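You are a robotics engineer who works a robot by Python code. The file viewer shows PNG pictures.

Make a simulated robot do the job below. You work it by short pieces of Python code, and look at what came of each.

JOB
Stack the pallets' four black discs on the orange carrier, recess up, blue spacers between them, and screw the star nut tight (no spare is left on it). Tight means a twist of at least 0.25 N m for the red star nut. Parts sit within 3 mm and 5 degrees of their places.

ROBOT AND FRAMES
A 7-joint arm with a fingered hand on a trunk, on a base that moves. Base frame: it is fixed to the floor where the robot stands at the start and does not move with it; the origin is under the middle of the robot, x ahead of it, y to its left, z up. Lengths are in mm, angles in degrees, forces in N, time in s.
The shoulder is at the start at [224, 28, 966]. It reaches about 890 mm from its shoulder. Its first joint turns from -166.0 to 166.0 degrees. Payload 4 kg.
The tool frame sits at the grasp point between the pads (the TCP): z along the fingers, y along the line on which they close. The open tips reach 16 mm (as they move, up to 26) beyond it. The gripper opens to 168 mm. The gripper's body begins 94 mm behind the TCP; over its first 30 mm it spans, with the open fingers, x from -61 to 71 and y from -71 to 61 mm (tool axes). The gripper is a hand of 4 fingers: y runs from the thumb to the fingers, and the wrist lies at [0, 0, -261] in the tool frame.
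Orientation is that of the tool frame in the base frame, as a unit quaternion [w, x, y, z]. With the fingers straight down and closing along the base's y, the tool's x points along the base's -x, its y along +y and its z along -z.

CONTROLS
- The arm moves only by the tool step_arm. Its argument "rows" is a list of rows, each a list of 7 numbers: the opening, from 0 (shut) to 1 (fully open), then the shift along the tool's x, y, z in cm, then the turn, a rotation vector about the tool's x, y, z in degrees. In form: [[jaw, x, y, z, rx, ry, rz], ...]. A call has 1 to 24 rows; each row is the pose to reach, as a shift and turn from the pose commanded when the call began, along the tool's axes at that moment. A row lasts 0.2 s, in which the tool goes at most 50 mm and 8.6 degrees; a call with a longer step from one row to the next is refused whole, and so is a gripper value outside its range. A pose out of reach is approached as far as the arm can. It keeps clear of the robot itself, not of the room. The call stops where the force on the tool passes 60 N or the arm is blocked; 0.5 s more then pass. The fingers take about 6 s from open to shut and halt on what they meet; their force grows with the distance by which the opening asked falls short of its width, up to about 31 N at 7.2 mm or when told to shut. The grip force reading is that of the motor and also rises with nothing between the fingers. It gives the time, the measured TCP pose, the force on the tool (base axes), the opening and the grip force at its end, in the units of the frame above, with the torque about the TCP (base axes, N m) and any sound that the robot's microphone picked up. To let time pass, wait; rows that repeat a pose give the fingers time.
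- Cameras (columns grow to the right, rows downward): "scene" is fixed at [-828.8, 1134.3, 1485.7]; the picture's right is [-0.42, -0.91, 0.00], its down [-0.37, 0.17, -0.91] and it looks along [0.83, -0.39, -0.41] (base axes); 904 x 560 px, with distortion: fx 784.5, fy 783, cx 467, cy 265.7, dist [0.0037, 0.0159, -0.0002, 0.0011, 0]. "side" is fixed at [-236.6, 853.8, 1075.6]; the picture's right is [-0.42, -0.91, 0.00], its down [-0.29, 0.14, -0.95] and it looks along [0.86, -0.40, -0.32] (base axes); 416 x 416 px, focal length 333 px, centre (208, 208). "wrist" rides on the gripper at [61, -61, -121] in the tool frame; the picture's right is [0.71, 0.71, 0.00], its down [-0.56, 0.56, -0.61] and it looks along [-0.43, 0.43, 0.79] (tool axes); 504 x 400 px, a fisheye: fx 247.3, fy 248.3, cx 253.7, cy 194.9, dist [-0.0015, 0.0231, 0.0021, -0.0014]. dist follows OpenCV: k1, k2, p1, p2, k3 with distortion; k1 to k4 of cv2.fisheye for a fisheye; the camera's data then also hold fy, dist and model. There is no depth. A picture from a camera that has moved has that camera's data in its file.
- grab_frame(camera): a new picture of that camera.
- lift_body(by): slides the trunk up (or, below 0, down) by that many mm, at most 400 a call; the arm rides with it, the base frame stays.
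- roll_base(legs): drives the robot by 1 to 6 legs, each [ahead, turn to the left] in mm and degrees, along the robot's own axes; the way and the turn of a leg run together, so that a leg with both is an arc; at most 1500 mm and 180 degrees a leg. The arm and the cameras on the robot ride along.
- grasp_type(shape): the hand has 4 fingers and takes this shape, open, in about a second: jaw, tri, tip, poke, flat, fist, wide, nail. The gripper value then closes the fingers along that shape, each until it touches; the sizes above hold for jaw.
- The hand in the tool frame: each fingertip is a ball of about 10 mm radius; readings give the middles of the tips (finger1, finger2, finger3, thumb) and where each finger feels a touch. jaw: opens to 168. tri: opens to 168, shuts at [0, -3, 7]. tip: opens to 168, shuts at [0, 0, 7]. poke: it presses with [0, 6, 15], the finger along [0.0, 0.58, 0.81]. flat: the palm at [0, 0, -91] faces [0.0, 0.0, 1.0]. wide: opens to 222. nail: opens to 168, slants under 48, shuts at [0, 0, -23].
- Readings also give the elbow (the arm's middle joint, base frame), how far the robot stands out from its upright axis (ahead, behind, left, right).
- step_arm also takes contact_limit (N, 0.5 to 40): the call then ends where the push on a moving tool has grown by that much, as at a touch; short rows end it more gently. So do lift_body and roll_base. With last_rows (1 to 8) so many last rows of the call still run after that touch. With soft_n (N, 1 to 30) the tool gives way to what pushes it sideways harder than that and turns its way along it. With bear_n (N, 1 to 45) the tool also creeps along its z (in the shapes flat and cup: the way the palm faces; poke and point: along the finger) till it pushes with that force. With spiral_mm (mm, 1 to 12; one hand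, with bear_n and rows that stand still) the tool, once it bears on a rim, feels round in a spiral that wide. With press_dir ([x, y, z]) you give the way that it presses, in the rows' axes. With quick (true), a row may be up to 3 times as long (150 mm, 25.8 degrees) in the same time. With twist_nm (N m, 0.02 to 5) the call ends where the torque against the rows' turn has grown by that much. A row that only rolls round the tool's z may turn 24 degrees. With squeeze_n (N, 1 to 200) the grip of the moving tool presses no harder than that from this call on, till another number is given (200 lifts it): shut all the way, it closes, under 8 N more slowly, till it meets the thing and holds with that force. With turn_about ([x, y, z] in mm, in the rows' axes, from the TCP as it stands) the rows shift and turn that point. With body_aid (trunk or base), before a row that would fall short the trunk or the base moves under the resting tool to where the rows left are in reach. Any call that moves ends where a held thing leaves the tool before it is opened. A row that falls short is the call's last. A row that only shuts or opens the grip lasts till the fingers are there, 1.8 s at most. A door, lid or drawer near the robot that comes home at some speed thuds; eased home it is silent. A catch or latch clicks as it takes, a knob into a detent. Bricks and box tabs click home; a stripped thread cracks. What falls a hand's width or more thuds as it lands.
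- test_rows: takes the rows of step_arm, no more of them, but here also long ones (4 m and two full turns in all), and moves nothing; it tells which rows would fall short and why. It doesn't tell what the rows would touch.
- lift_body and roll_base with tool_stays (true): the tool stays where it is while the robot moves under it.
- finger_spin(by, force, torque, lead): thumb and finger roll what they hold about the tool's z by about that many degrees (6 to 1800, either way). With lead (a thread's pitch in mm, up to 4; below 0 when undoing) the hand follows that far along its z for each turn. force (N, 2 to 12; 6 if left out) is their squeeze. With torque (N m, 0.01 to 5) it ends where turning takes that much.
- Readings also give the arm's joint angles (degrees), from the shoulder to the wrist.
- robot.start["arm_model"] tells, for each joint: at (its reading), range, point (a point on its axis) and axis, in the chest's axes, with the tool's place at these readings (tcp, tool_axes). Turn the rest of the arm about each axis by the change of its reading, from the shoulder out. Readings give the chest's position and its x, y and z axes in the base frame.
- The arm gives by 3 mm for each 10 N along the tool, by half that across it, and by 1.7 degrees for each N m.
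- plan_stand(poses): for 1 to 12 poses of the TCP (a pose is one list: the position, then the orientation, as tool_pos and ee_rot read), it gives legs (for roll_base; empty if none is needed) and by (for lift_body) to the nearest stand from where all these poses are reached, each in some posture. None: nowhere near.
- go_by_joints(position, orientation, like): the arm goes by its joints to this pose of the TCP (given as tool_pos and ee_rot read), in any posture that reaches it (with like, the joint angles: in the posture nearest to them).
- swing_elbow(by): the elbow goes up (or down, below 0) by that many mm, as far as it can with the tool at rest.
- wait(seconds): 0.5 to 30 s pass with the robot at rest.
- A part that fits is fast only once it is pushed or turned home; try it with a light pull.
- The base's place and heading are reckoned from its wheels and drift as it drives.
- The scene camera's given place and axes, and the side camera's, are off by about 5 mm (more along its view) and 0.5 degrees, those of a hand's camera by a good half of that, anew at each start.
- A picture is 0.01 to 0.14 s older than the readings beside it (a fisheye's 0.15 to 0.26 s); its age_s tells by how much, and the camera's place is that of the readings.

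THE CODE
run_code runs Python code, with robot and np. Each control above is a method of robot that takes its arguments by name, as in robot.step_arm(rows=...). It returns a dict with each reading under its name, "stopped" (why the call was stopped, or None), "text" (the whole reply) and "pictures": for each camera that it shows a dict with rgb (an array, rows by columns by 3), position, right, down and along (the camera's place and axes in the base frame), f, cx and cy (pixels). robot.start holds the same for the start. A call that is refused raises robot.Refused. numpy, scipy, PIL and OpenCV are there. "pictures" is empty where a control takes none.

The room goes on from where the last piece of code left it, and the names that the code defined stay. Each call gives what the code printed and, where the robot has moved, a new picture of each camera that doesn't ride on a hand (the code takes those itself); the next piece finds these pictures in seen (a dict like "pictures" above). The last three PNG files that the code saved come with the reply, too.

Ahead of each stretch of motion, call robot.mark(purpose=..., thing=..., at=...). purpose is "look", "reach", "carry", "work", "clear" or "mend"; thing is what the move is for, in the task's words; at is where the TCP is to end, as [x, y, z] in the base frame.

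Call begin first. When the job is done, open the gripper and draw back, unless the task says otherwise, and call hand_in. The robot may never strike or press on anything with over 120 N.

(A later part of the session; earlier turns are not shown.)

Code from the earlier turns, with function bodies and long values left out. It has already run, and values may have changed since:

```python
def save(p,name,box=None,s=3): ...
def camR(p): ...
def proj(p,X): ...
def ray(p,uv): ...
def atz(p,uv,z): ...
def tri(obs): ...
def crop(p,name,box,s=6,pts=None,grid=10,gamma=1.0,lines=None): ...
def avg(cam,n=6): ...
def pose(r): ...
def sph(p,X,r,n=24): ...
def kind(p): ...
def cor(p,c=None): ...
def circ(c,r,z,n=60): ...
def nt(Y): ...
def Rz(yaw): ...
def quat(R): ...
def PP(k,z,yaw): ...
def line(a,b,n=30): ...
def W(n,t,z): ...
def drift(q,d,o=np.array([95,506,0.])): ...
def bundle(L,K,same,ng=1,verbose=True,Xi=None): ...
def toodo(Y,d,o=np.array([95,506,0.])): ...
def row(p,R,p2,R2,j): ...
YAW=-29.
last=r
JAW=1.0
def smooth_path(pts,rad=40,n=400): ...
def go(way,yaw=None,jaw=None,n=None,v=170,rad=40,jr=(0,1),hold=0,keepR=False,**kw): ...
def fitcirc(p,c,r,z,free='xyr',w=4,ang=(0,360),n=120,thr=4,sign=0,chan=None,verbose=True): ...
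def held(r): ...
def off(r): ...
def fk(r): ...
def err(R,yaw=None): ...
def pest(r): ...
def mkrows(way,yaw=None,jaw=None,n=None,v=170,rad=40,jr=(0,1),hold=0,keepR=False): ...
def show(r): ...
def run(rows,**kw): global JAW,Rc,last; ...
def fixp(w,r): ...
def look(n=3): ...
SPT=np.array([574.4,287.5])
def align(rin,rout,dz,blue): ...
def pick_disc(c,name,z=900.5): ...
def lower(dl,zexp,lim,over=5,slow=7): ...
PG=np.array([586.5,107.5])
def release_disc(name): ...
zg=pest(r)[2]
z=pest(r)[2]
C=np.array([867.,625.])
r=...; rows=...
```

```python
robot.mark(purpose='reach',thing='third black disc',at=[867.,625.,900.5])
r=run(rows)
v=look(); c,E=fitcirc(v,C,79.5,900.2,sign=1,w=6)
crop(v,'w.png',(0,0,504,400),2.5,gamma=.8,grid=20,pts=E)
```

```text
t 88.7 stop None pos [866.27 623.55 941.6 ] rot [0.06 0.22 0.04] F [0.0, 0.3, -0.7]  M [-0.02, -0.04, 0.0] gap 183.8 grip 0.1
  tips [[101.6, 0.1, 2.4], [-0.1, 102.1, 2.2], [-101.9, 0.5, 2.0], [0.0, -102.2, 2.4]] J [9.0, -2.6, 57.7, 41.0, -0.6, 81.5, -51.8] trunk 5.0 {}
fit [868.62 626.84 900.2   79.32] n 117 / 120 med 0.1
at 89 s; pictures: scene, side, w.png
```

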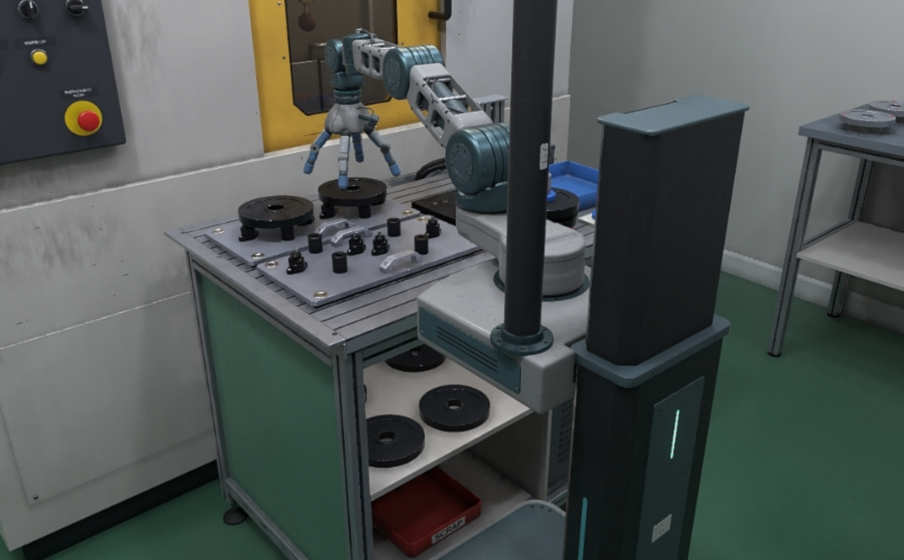

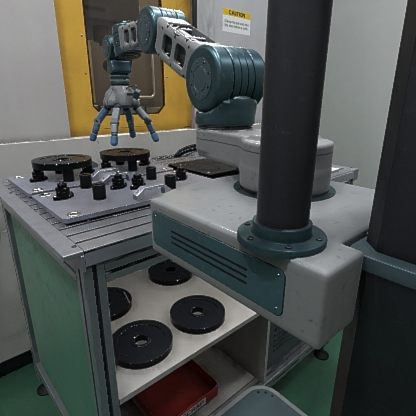

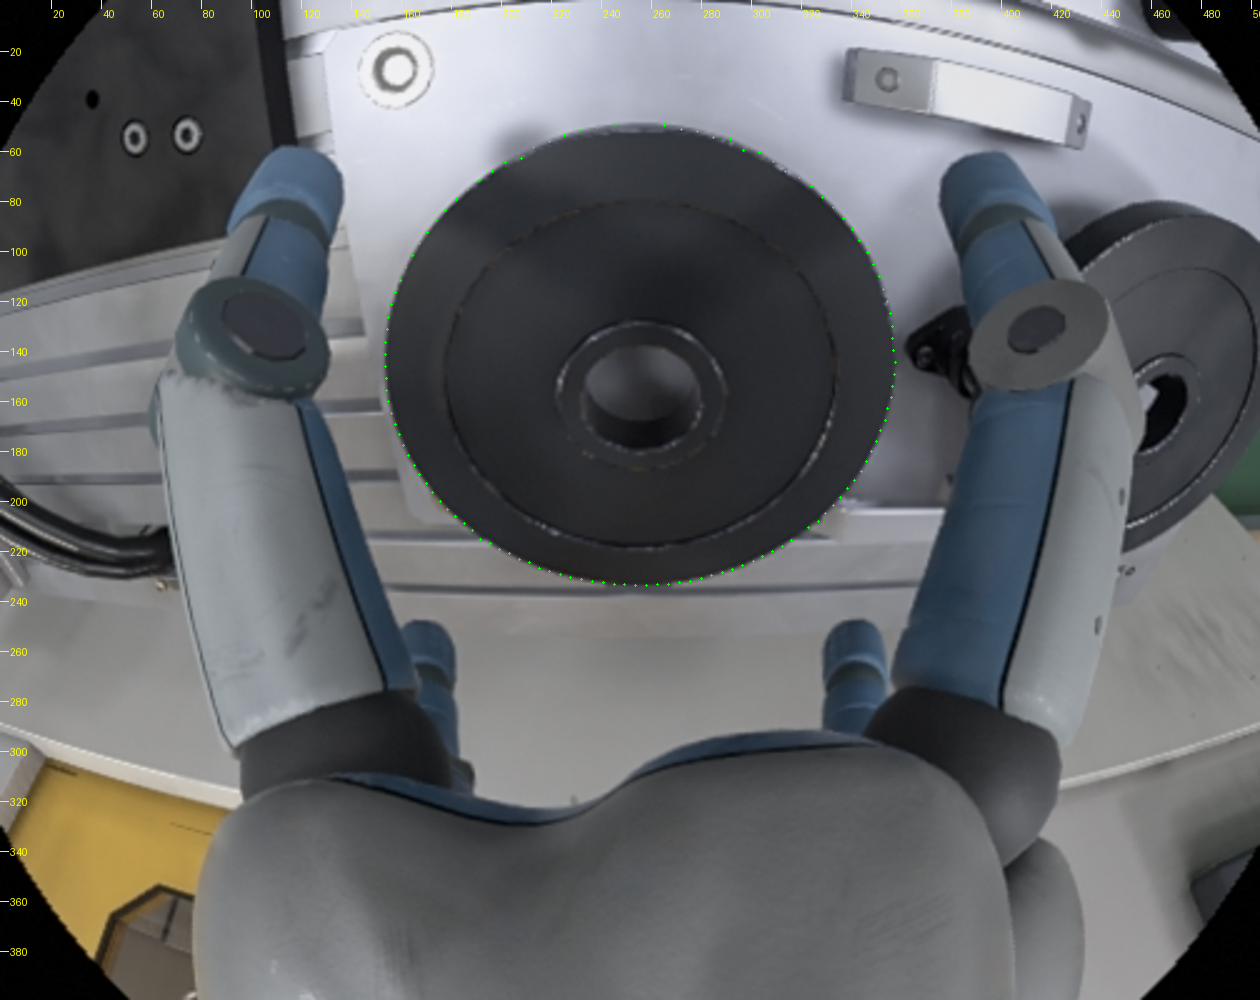

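```python
r=pick_disc([868.6,625.6],'third black disc'); zg=pest(r)[2]
def carry_disc(name,zf):
    p=pest(last); T=SPT+[.5,-.2]-(Rz(YAW)@off(last))[:2]; u=(p[:2]-T)/np.linalg.norm(p[:2]-T)
    robot.mark(purpose='carry',thing=name,at=[float(T[0]),float(T[1]),zf])
    rows=mkrows([[*p[:2],965],[*(T+u*160),1048],[*T,1048],[*T,1023]],n=24,rad=[36,60,22])
    t=robot.test_rows(rows=rows)['text']; print(t[:200])
    if t.startswith('every'): return run(rows)
if held(r) and r['grasp_force']>25:
    r=carry_disc('third black disc',950.)
    if r: v,dl=align(18,79.4,zg-900.2,False)
```

```text
t 89.9 stop None pos [869.38 627.21 901.11] rot [0.03 0.11 0.04] F [0.4, -0.1, 0.3]  M [0.0, -0.02, 0.0] gap 176.0 grip 0.1
  tips [[98.1, 0.6, 4.0], [0.9, 97.9, 5.4], [-98.5, 0.4, 5.0], [0.9, -98.3, 4.0]] J [9.0, -2.9, 60.7, 43.6, -0.5, 75.7, -51.7] trunk 5.0 {}
t 91.1 stop None pos [869.69 625.6  901.37] rot [0.14 0.08 0.04] F [-2.0, -3.3, 1.0] [-0.53, -0.96, 0.28] M [0.14, -0.04, 0.0] gap 155.8 grip 30.2
  tips [[86.4, -0.2, 7.5], [-0.1, 84.9, 6.9], [-85.7, 0.2, 6.5], [0.1, -87.9, 6.4]] J [9.1, -2.8, 60.6, 43.8, -0.8, 75.7, -51.5] trunk 5.0 {'touch': [[80.0, 0.3, 3.1], [-0.1, 77.8, 2.9], [-79.7, 0.0, 2.8], [-0.1, -82.3, 2.9]]}
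every row is in reach
fingertips at the last pose, as now bent (base frame): [[499.0, 332.0, 1015.0], [616.0, 364.0, 1015.0], [650.0, 248.0, 1015.0], [532.0, 213.0, 1016.0]]
t 96.5 stop None pos [ 574.65  289.98 1022.67] rot [0.14 0.08 0.04] F [0.4, -1.0, -9.2]  M [-0.01, -0.01, -0.04] gap 156.1 grip 31.4
  tips [[87.3, -0.4, 8.2], [-0.2, 85.1, 8.4], [-85.7, 0.2, 6.5], [0.1, -87.9, 6.4]] J [43.4, 3.9, -3.7, 117.3, -0.2, 66.6, -93.1] trunk 5.0 {'touch': [[80.4, -0.1, 3.7], [0.4, 78.5, 4.2], [-80.3, -0.9, 2.8], [-0.3, -81.5, 3.1]]}
fit [ 573.6   290.35 1021.14   79.4 ] n 63 / 120 med 0.29
fit [ 573.22  290.44 1021.14   60.  ] n 115 / 120 med 0.21
fit [574.68 289.24 998.5    5.7 ] n 29 / 30 med 0.22
tcp [ 574.65  289.98 1022.67] stud-part [ 1.08 -1.11] [ 1.46 -1.2 ]
at 97 s; pictures: scene, side, w.png
```

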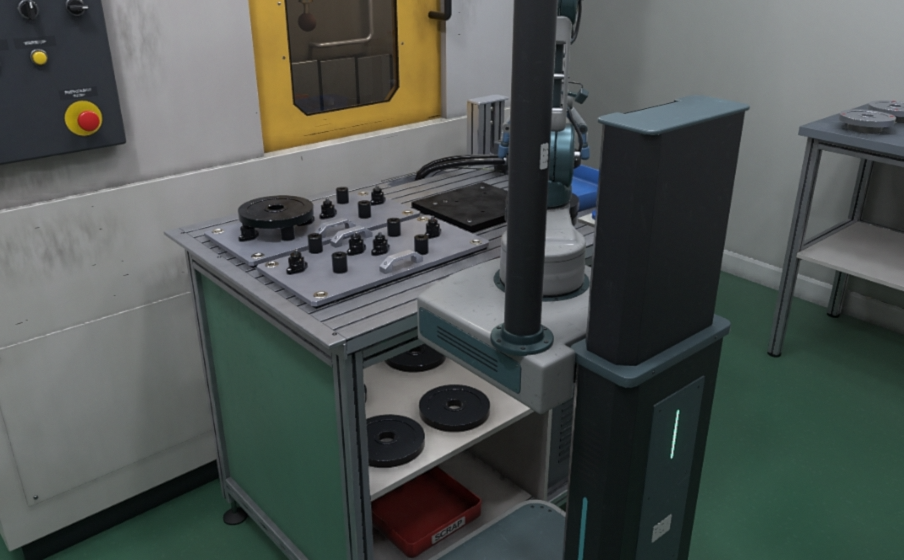

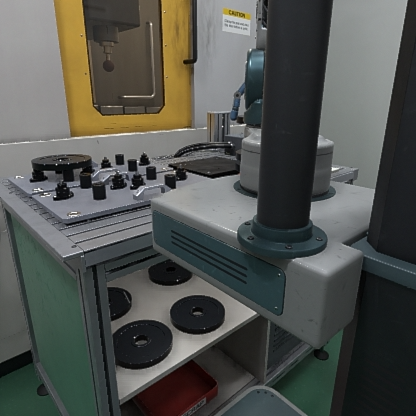

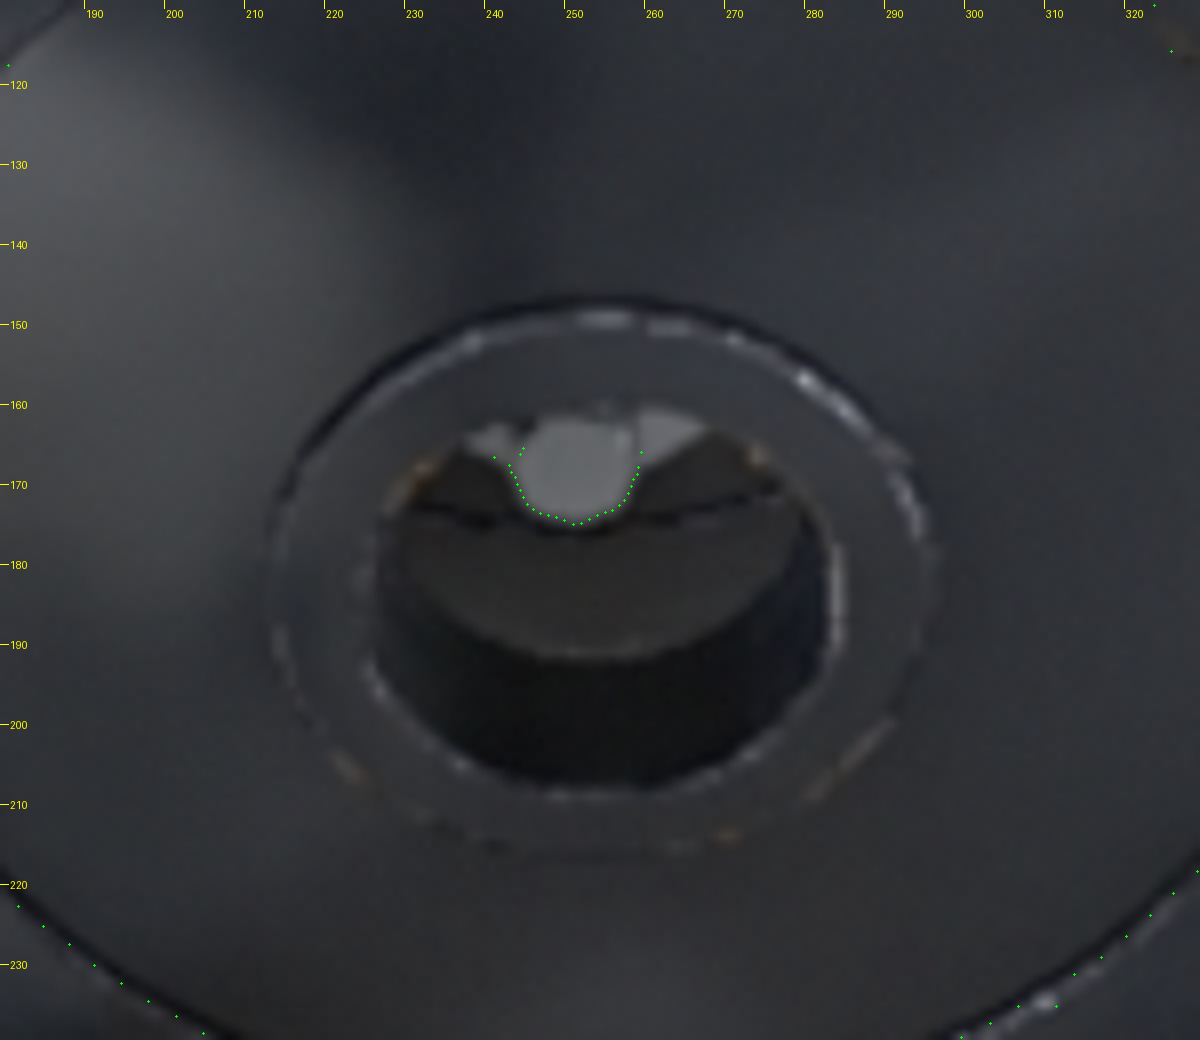

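```python
r=lower([1.0,-1.1],950,6); z=pest(r)[2]
if 946<z<954:
    r=release_disc('third black disc')
    if 'touch' not in r:
        p=pest(last)
        robot.mark(purpose='reach',thing='third blue spacer',at=[586.8,107.6,853.])
        go([[*p[:2],1028],[*PG,1028],[*PG,882]],jaw=73/222,rad=[60,70],jr=(.12,1),n=16)
        v=look(); g2,E2=fitcirc(v,PG+[0,1],28.5,850.5,free='xyz',w=3)
        crop(v,'w.png',(60,50,450,300),3.5,gamma=.8,grid=20,pts=E2)
```

```text
t 101.2 stop stopped in row 21: the force on the tool changed by as much as was asked; the commanded pose now lies on the row's line, as far along as the tool got pos [576.32 288.   951.67] rot [0.17 0.19 0.04] F [0.4, 0.9, -7.9]  M [0.08, 0.02, 0.0] gap 156.0 grip 31.5
  tips [[87.3, -0.4, 8.2], [-0.2, 85.1, 8.4], [-85.7, 0.2, 6.5], [0.1, -87.9, 6.4]] J [43.5, 3.9, 3.3, 124.8, -0.2, 52.2, -93.3] trunk 5.0 {'touch': [[80.2, -0.1, 3.8], [0.3, 77.8, 4.4], [-79.1, -0.4, 2.7], [0.0, -81.8, 2.5]], 'stopped in row 21': "the force on the tool changed by as much as was asked; the commanded pose now lies on the row's line, as far along as the tool got"}
t 102.3 stop None pos [576.1  288.24 951.69] rot [ 0.22 -0.06  0.04] F [-0.3, -0.2, 0.4] [0.24, 0.03, -1.45] M [0.01, -0.02, -0.01] gap 168.0 grip 0.0
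  tips [[95.7, -0.2, 6.2], [-0.1, 93.7, 5.6], [-94.4, 0.3, 6.0], [-0.3, -95.4, 6.2]] J [43.5, 3.9, 3.1, 125.1, -0.1, 51.9, -93.3] trunk 5.0 {}
fit [575.49 288.66 949.46  60.  ] n 114 / 120 med 0.2
t 106.0 stop None pos [585.01 107.81 881.41] rot [ 0.22 -0.06  0.04] F [0.1, -0.2, 0.3]  M [-0.01, -0.01, -0.02] gap 68.1 grip 0.1
  tips [[38.6, -0.2, 3.7], [0.5, 40.1, 5.6], [-37.9, 0.1, 4.6], [-0.2, -41.1, 5.2]] J [56.6, 5.9, 33.9, 96.0, 0.0, 50.2, -108.5] trunk 5.0 {}
fit [585.18 109.83 850.7   28.5 ] n 85 / 120 med 0.2
at 106 s; pictures: scene, side, w.png
```

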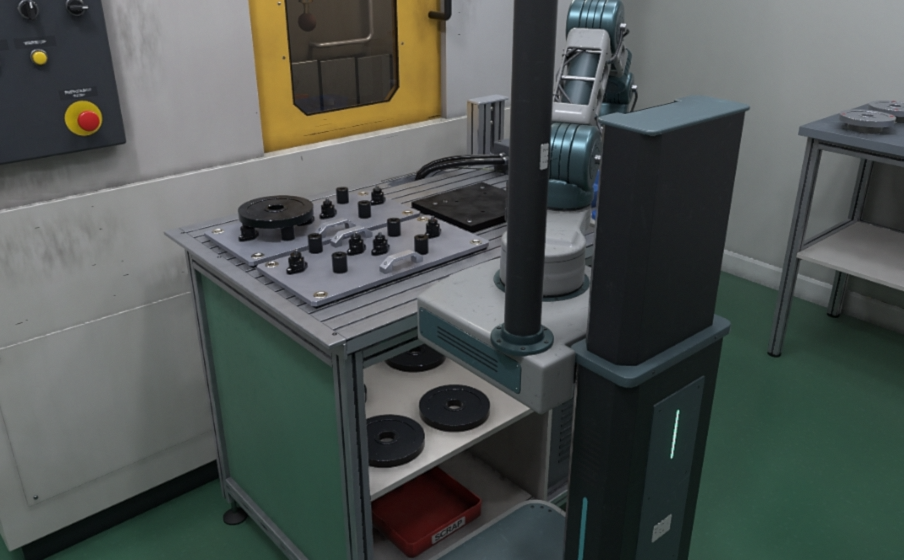

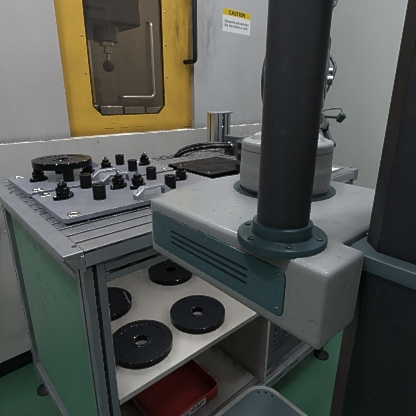

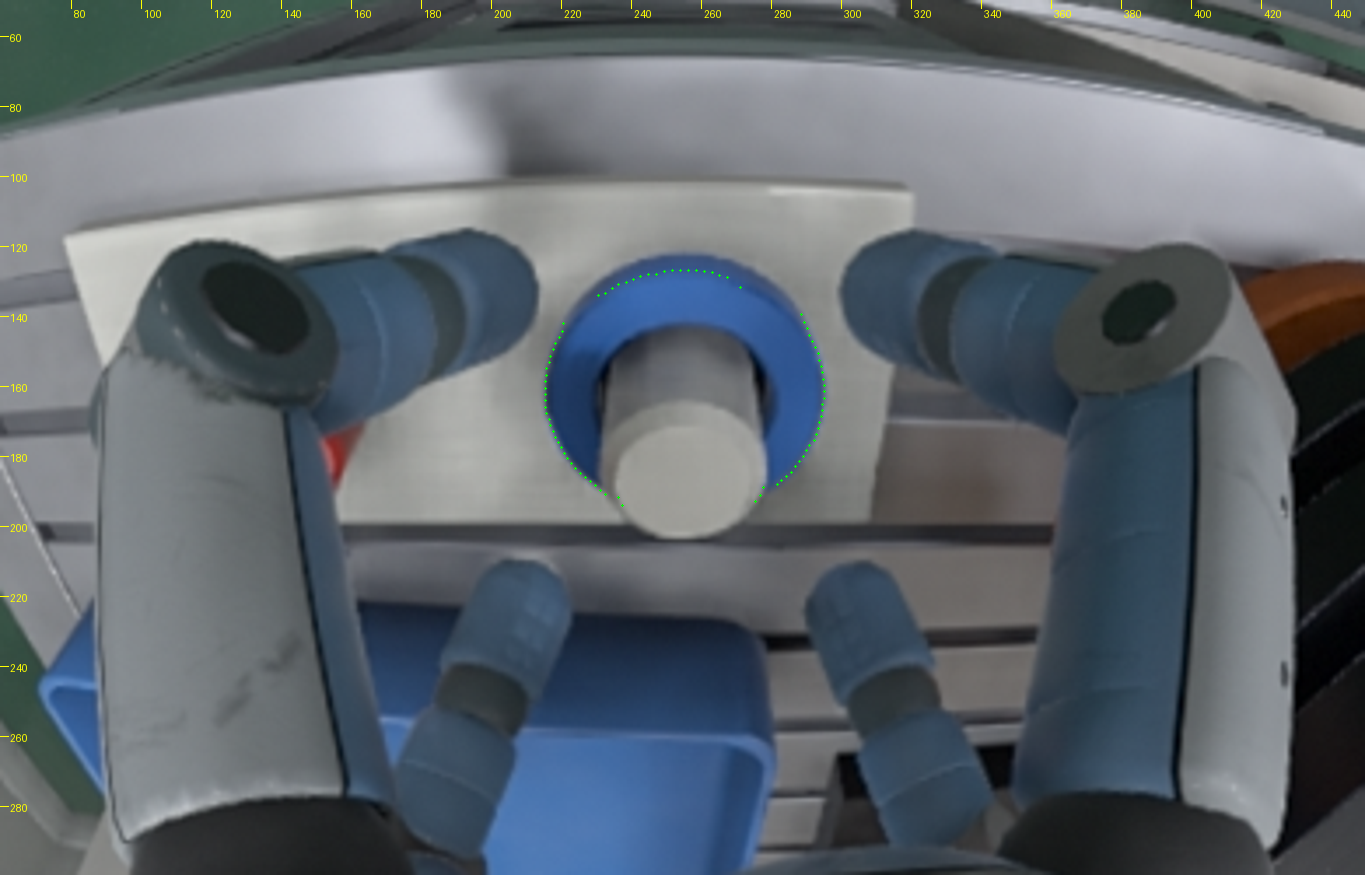

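```python
t=robot.test_rows(rows=[[JAW,0,0,1,0,0,0]]); print(t['text'])
T=np.array([v_ for k_,v_ in t.items() if 'fingertips' in k_][0]); span=np.linalg.norm(T[0]-T[2]),np.linalg.norm(T[1]-T[3]); print(span)
if min(span)>86:
    robot.mark(purpose='reach',thing='third blue spacer',at=[585.8,108.2,853.])
    r=lower([.8,.3],853.5,2.5,over=1.0,slow=4)
```

```text
every row is in reach
fingertips at the last pose, as now bent (base frame): [[553.0, 126.0, 868.0], [605.0, 142.0, 867.0], [620.0, 90.0, 867.0], [567.0, 72.0, 867.0]]
(np.float64(76.06576102294646), np.float64(79.64923100695951))
at 106 s; pictures: scene, side
```

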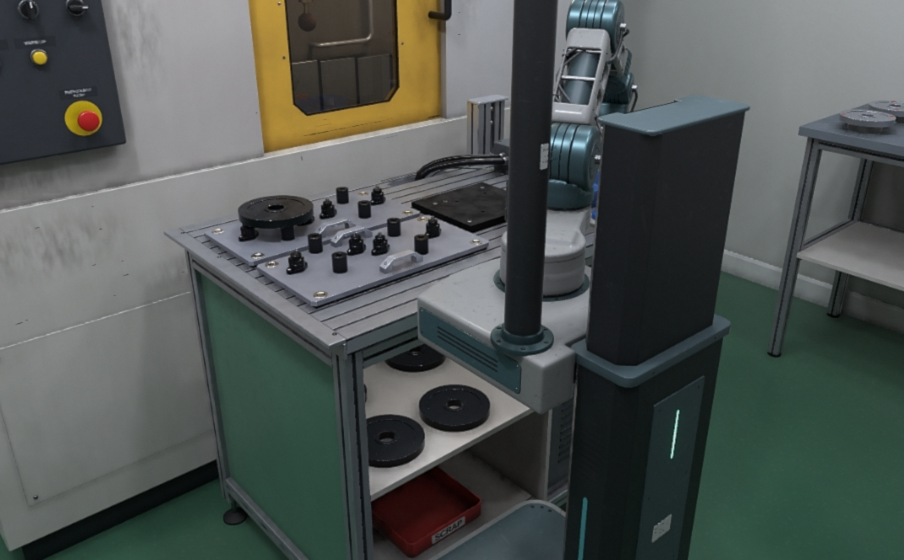

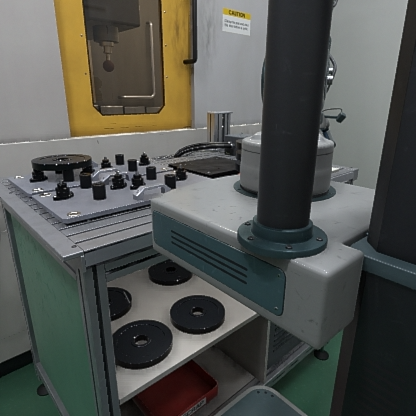

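```python
v=look(); p,R=pose(last); tp=pest(last)+np.array(last['fingertips'])@R.T
crop(v,'w.png',(60,50,450,300),3.5,gamma=.8,grid=20,pts=np.vstack([sph(cor(v),t_,10) for t_ in tp])); print(v['age_s']); print(last['text'])
```

```text
0.169
t: 106.0
tool_pos: [584.3, 108.5, 881.0]
ee_rot: [0.0, 0.25, 0.968, 0.002]
force: [0.1, -0.2, 0.3]
moment: [-0.01, -0.01, -0.02]
finger_gap: 68.1
grasp_force: 0.1
shape: wide
fingertips: [[38.6, -0.2, 3.7], [0.5, 40.1, 5.6], [-37.9, 0.1, 4.6], [-0.2, -41.1, 5.2]]
joint angles: [56.6, 5.9, 33.9, 96.0, 0.0, 50.2, -108.5]
elbow: [422.5, 286.6, 1298.2]
joints allow a turn about the tool's z of: [290.0, -70.0]
trunk travel left (down, up): [-585.0, 5.0]
robot x, y, heading: [121.3, 510.7, 15.1]
stands out: [414.0, 260.0, 267.0, 580.0]
chest position: [120.6, 510.1, 1100.5]
chest axes: [[0.9659, 0.259, 0.0], [-0.259, 0.9659, 0.0], [0.0, -0.0001, 1.0]]
at 106 s; pictures: w.png
```

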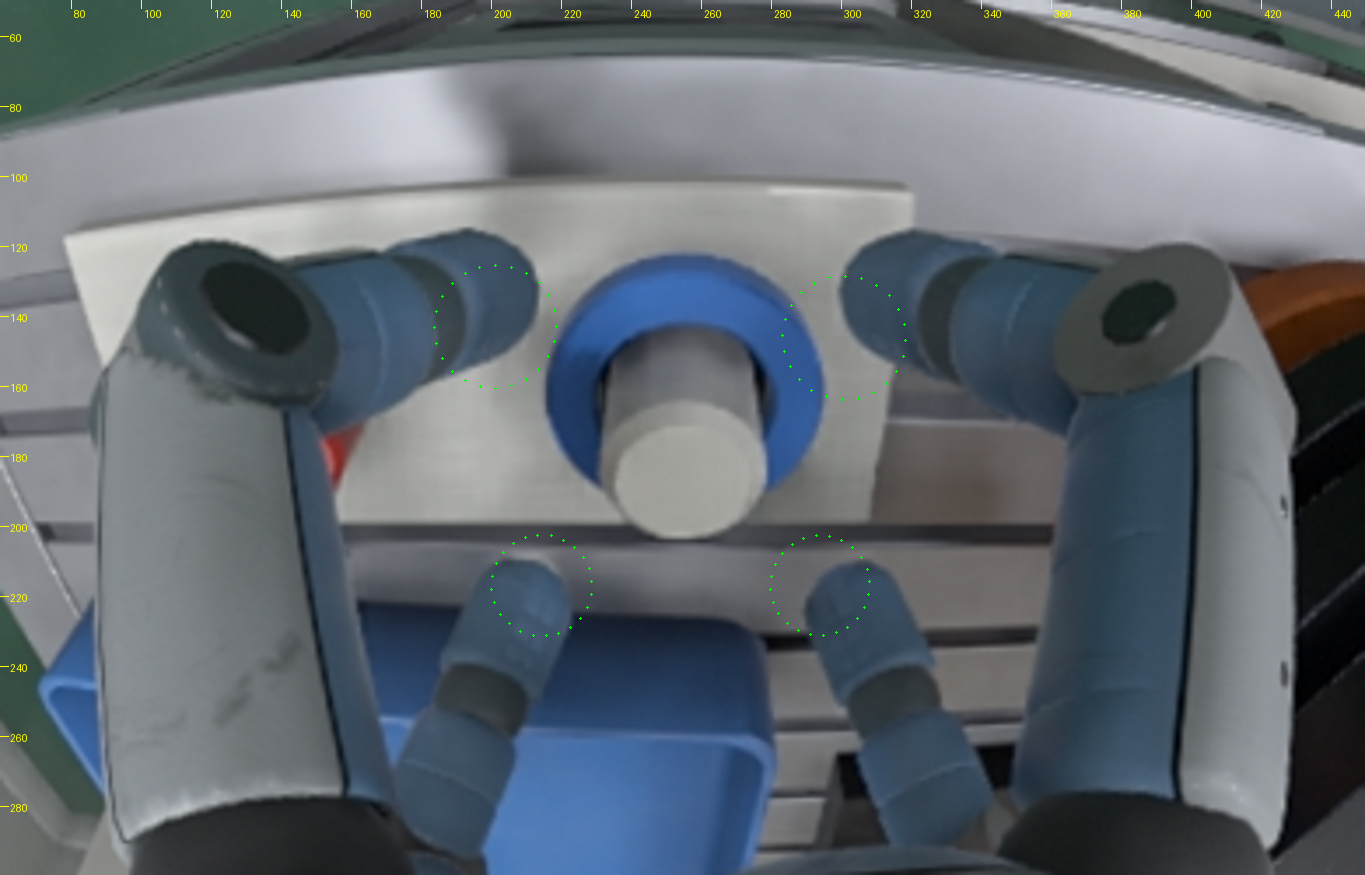

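```python
robot.mark(purpose='reach',thing='third blue spacer',at=[585.8,108.2,853.])
JAW=77/222
r=lower([.8,.3],853.5,2.5,over=1.0,slow=4)
v=look(); crop(v,'w.png',(60,50,450,300),3.5,gamma=.8,grid=20)
```

```text
t 108.4 stop stopped in row 8: the force on the tool changed by as much as was asked; the commanded pose now lies on the row's line, as far along as the tool got pos [587.47 106.42 855.31] rot [0.14 0.08 0.04] F [-0.2, -0.1, 1.8]  M [-0.05, 0.04, 0.01] gap 76.9 grip 0.0
  tips [[47.6, -0.4, 5.5], [0.1, 47.6, 5.8], [-48.5, -0.5, 5.9], [0.8, -47.9, 7.2]] J [56.5, 5.9, 37.5, 96.1, 0.1, 46.5, -108.4] trunk 5.0 {'touch': [None, None, None, [-0.8, -51.1, 16.9]], 'stopped in row 8': "the force on the tool changed by as much as was asked; the commanded pose now lies on the row's line, as far along as the tool got"}
at 108 s; pictures: scene, side, w.png
```

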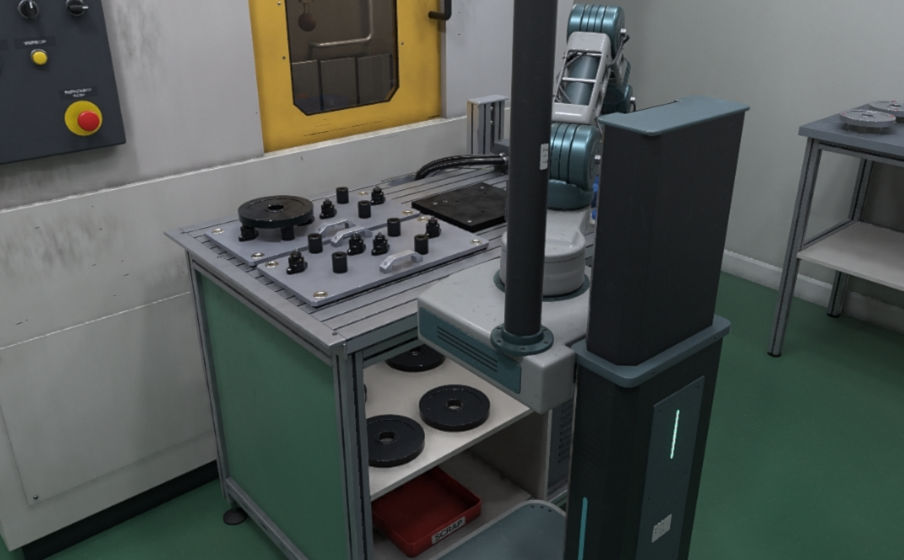

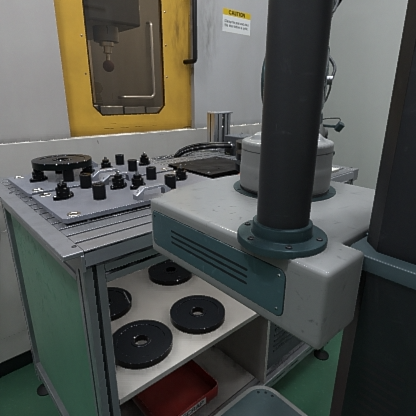

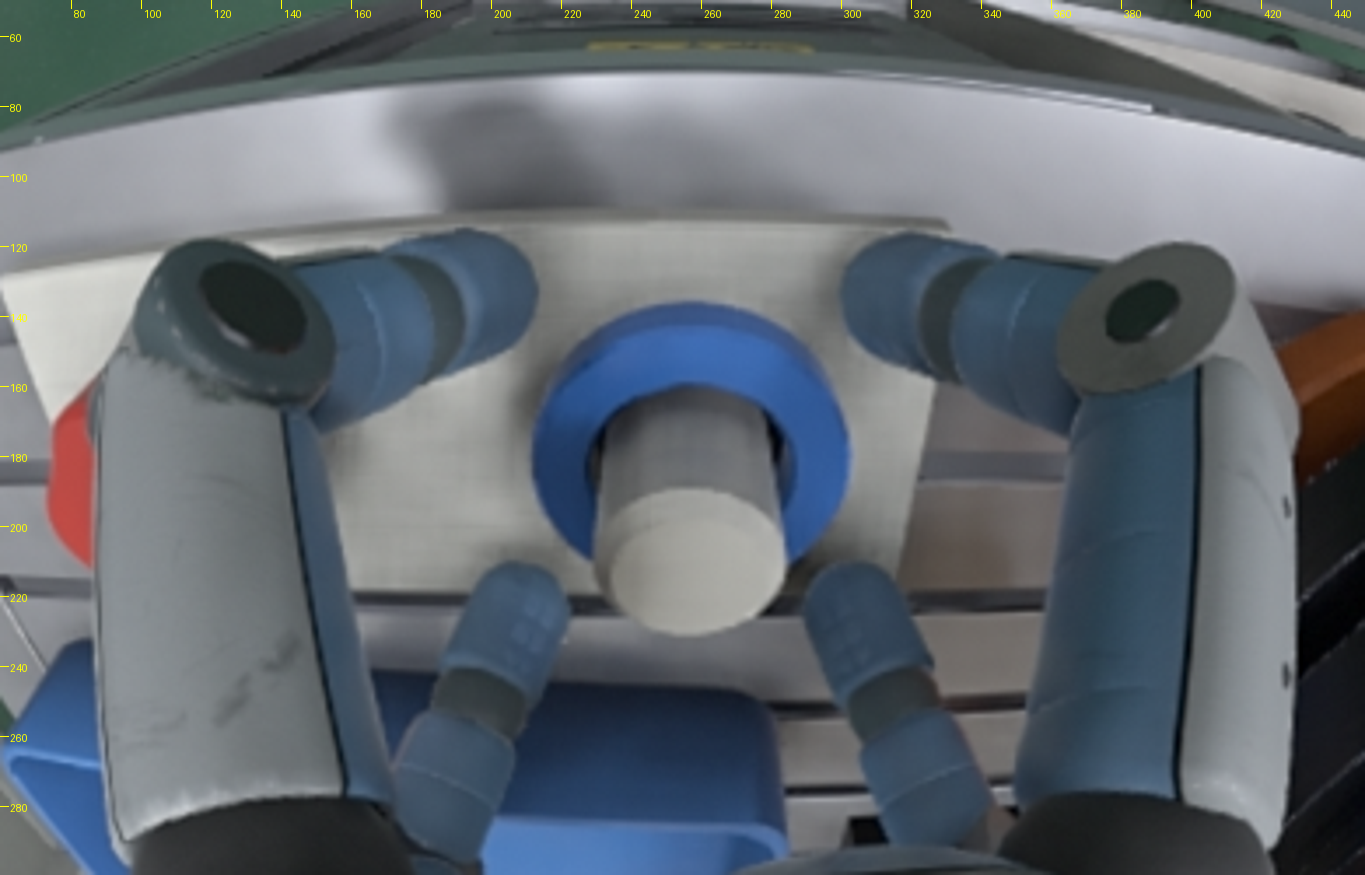

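```python
r=run([[0,0,0,0,0,0,0]],squeeze_n=12); zg=pest(r)[2]
if held(r) and all(abs(np.hypot(t_[0],t_[1])-28.3)<3.5 and t_[2]<10 for t_ in r['touch']) and r['grasp_force']>9:
    robot.mark(purpose='carry',thing='third blue spacer',at=[574.5,287.3,967.])
    p=pest(last); T=SPT+[.5,-.2]-(Rz(YAW)@off(last))[:2]
    go([[*p[:2],1048],[*T,1048],[*T,1021]],v=130,rad=[80,24])
    v,dl=align(18.3,28.5,zg-850.6,True)
else:
    v=look(); crop(v,'w.png',(60,50,450,300),3.5,gamma=.8,grid=20)
```

```text
t 110.2 stop None pos [587.94 106.66 855.42] rot [ 0.22 -0.06  0.04] F [0.2, 0.4, 0.3] [-0.04, -0.3, 1.39] M [0.0, -0.03, 0.01] gap 53.7 grip 12.5
  tips [[35.3, 0.3, 5.7], [-0.2, 35.9, 6.2], [-35.0, -0.3, 5.4], [0.7, -34.3, 6.1]] J [56.5, 5.9, 37.5, 96.0, -0.1, 46.6, -108.4] trunk 5.0 {'touch': [[28.6, -0.6, 5.5], [-0.5, 29.1, 5.7], [-28.1, -0.2, 6.8], [-0.6, -26.5, 5.4]]}
t 113.6 stop None pos [ 574.79  288.04 1020.75] rot [ 0.03  0.11 -0.07] F [0.1, 0.5, 0.4]  M [0.0, 0.02, 0.01] gap 53.4 grip 11.8
  tips [[35.3, 0.3, 5.7], [-0.2, 35.9, 6.2], [-33.9, -0.2, 5.8], [0.7, -34.3, 6.1]] J [43.7, 3.7, -3.4, 117.4, -0.1, 66.0, -93.4] trunk 5.0 {'touch': [[28.3, 0.3, 6.5], [0.1, 28.3, 6.6], [-27.3, -0.3, 5.9], [-0.2, -26.4, 6.0]]}
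fit [ 575.22  290.92 1015.94   18.3 ] n 40 / 40 med 0.21
fit [ 574.58  290.9  1015.94   28.5 ] n 60 / 60 med 0.2
fit [574.66 288.8  998.5    5.7 ] n 30 / 30 med 0.25
tcp [ 574.79  288.04 1020.75] stud-part [-0.57 -2.11] [ 0.08 -2.1 ]
at 114 s; pictures: scene, side, w.png
```

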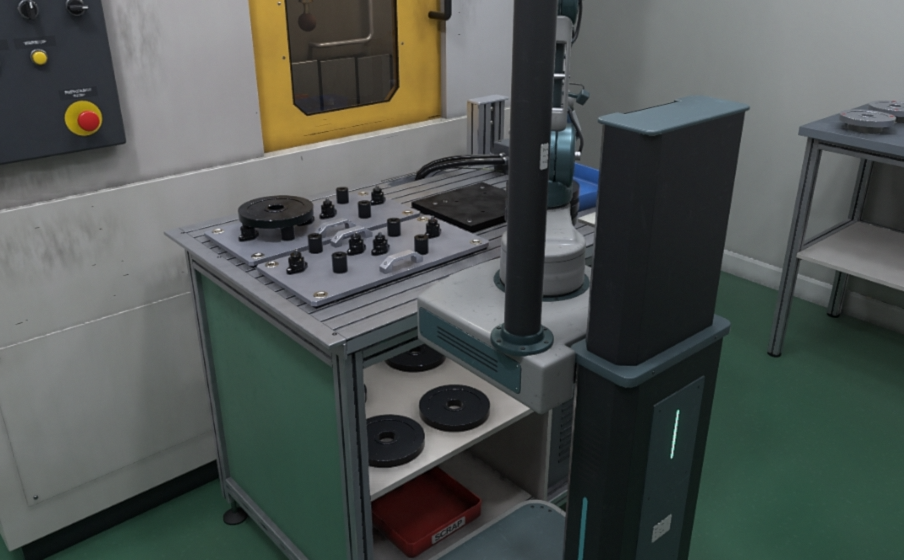

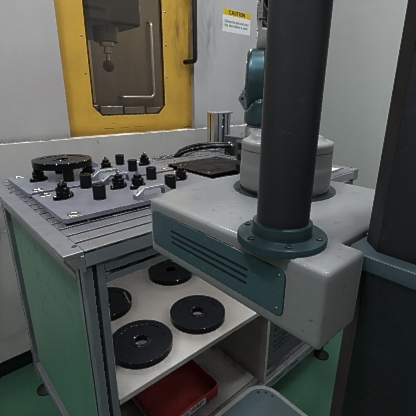

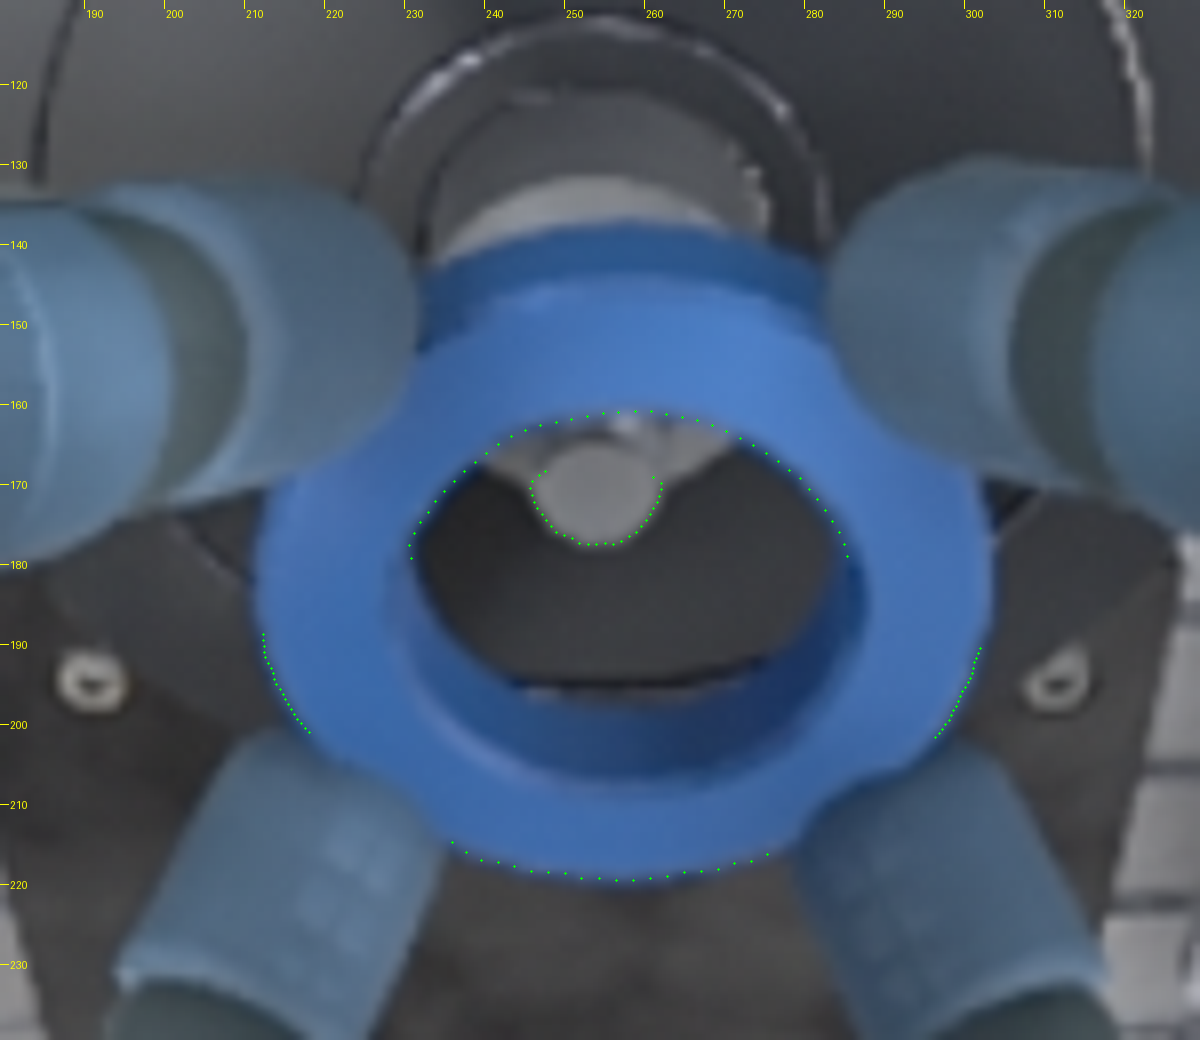

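```python
r=lower([-.3,-1.8],967,4); z=pest(r)[2]
D=np.array([810.,817.5])
if 963<z<970:
    p=pest(last)
    robot.mark(purpose='clear',thing='third blue spacer',at=[float(p[0]),float(p[1]),1030.])
    r=run([[68/222,0,0,-.1,0,0,0]])
    v=look(); g,E=fitcirc(v,SPT+[0,1],28.5,962.5,ang=(110,290),free='xyz'); crop(v,'a.png',(100,40,410,320),3,gamma=.8,grid=20,pts=E); vs3=v
    u=(p[:2]-D)/np.linalg.norm(p[:2]-D)
    rows=mkrows([[*p[:2],1048],[*(D+u*100),1005],[*D,942]],jaw=184/222,rad=[45,90],n=22,jr=(0,.85))
    t=robot.test_rows(rows=rows)['text']; print(t)
    if t.startswith('every'):
        robot.mark(purpose='reach',thing='fourth black disc',at=[810.,817.5,900.5])
        r=run(rows)
        v=look(); c,E=fitcirc(v,D,79.5,900.2,sign=1,w=7)
        crop(v,'w.png',(0,0,504,400),2.5,gamma=.8,grid=20,pts=E)
```

```text
t 118.0 stop stopped in row 19: the force on the tool changed by as much as was asked; the commanded pose now lies on the row's line, as far along as the tool got pos [574.57 286.34 965.89] rot [ 0.03  0.11 -0.07] F [0.5, -0.5, 0.9]  M [-0.04, -0.06, -0.01] gap 52.8 grip 12.0
  tips [[35.3, 0.3, 5.7], [-0.2, 35.9, 6.2], [-33.9, -0.2, 5.8], [0.7, -34.3, 6.1]] J [43.8, 3.7, 1.5, 123.8, 0.0, 54.8, -93.6] trunk 5.0 {'touch': [[28.1, 0.6, 5.7], [0.0, 29.5, 5.7], [-28.0, 0.2, 5.5], [0.2, -26.8, 6.0]], 'stopped in row 19': "the force on the tool changed by as much as was asked; the commanded pose now lies on the row's line, as far along as the tool got"}
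t 119.1 stop None pos [574.82 285.94 966.6 ] rot [ 0.14  0.08 -0.07] F [-0.5, -0.5, 0.4]  M [0.0, 0.0, 0.03] gap 69.0 grip 0.0
  tips [[43.1, -0.9, 6.2], [-0.4, 44.5, 6.1], [-42.8, -0.1, 5.7], [0.2, -43.1, 7.9]] J [43.9, 3.7, 1.4, 123.6, -0.1, 55.1, -93.6] trunk 5.0 {}
fit [573.23 288.95 963.21  28.5 ] n 116 / 120 med 0.1
every row is in reach
fingertips at the last pose, as now bent (base frame): [[771.0, 839.0, 936.0], [830.0, 857.0, 936.0], [846.0, 797.0, 936.0], [788.0, 780.0, 935.0]]
t 123.9 stop None pos [808.23 817.66 942.19] rot [ 0.03  0.11 -0.07] F [0.2, -0.5, 0.4]  M [-0.02, 0.0, 0.0] gap 181.0 grip 0.1
  tips [[100.8, -0.2, 1.8], [-0.4, 101.7, 2.2], [-101.7, -0.4, 2.1], [-0.5, -101.3, 1.9]] J [-6.7, -4.0, 57.3, 41.7, -0.7, 81.1, -34.7] trunk 5.0 {}
fit [810.74 820.16 900.2   79.86] n 116 / 120 med 0.1
at 124 s; pictures: scene, side, a.png, w.png
```

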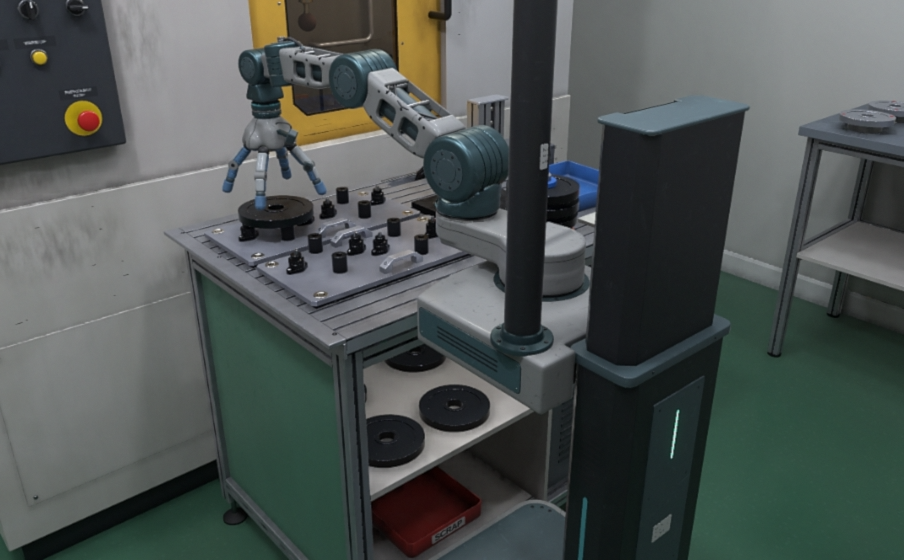

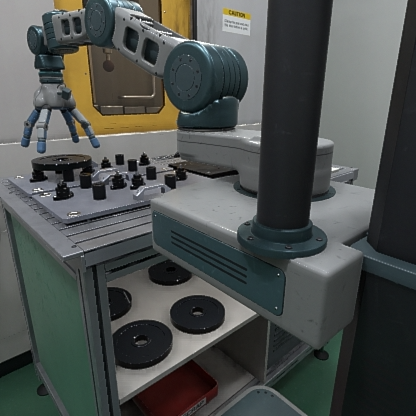

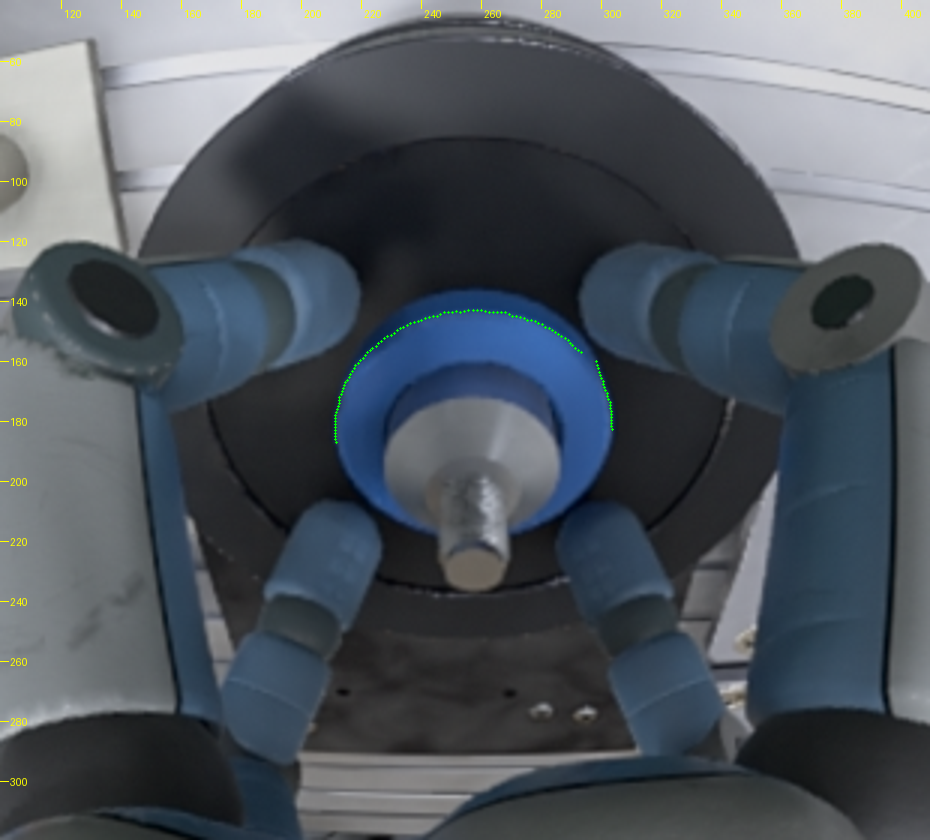

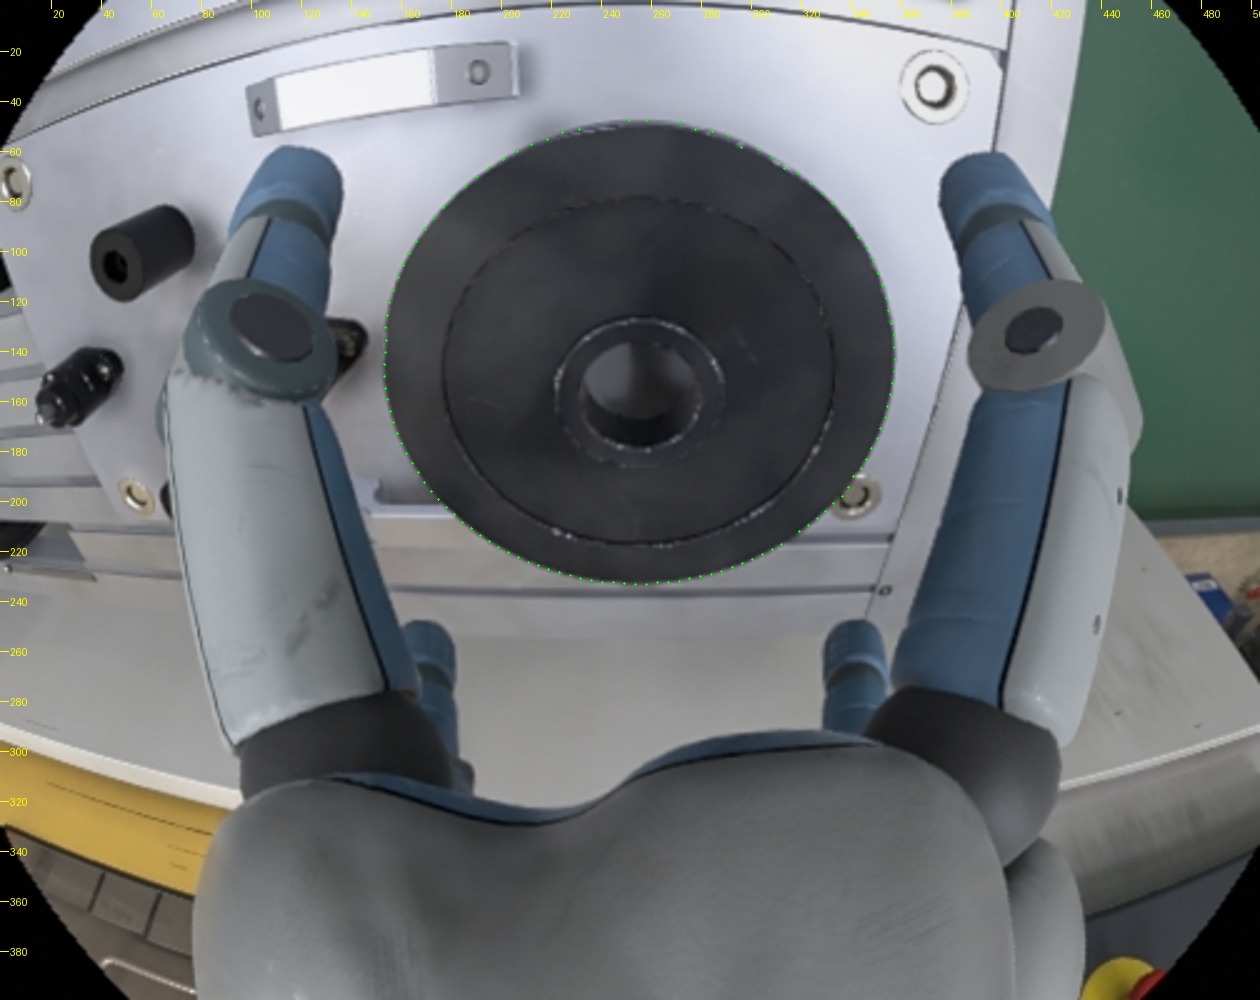

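```python
r=pick_disc([810.3,818.3],'fourth black disc'); zg=pest(r)[2]
if held(r) and r['grasp_force']>25:
    r=carry_disc('fourth black disc',981.)
    if r: v,dl=align(18,79.4,zg-900.2,False); vn1=v
crop(vn1,'a.png',(20,55,100,135),12,gamma=.8,grid=10)
```

```text
t 125.2 stop None pos [810.21 819.6  899.88] rot [0.03 0.11 0.04] F [0.2, 0.2, 0.3]  M [0.01, 0.0, -0.01] gap 176.4 grip 0.1
  tips [[96.5, -0.6, 5.0], [0.4, 96.2, 4.6], [-95.7, -0.9, 5.9], [0.4, -97.0, 5.6]] J [-6.4, -4.5, 59.9, 45.4, -0.4, 74.7, -34.8] trunk 5.0 {}
t 126.4 stop None pos [810.21 817.56 899.93] rot [ 0.19 -0.17  0.04] F [-1.0, -2.9, 1.9] [-0.26, -0.45, 0.29] M [0.1, -0.11, -0.01] gap 157.0 grip 31.4
  tips [[86.8, -0.3, 7.0], [0.2, 86.4, 6.5], [-86.7, 0.4, 6.4], [0.1, -86.5, 6.7]] J [-6.3, -4.5, 59.6, 45.9, -0.4, 74.4, -34.8] trunk 5.0 {'touch': [[80.5, -0.2, 2.0], [0.0, 78.8, 2.3], [-79.9, -0.1, 1.9], [-0.5, -79.6, 2.2]]}
every row is in reach
fingertips at the last pose, as now bent (base frame): [[500.0, 330.0, 1016.0], [617.0, 364.0, 1016.0], [652.0, 246.0, 1016.0], [534.0, 212.0, 1016.0]]
t 131.8 stop None pos [ 575.96  288.16 1022.39] rot [ 0.11 -0.03  0.18] F [-0.8, 0.5, -8.5]  M [-0.01, -0.04, 0.01] gap 156.6 grip 31.5
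  tips [[85.4, 0.9, 7.7], [-0.5, 86.7, 7.7], [-86.2, 0.3, 8.8], [0.1, -86.5, 6.7]] J [44.4, 2.5, -3.2, 116.9, -0.2, 66.5, -92.8] trunk 5.0 {'touch': [[80.7, -0.4, 2.2], [0.2, 79.0, 2.9], [-80.6, 0.3, 2.3], [0.4, -80.2, 2.7]]}
fit [ 575.41  289.49 1021.57   79.4 ] n 72 / 120 med 0.25
fit [ 575.22  289.26 1021.57   60.  ] n 118 / 120 med 0.2
fit [574.5  289.27 998.5    5.7 ] n 30 / 30 med 0.1
tcp [ 575.96  288.16 1022.39] stud-part [-0.91 -0.21] [-0.72  0.02]
at 132 s; pictures: scene, side, w.png, a.png
```

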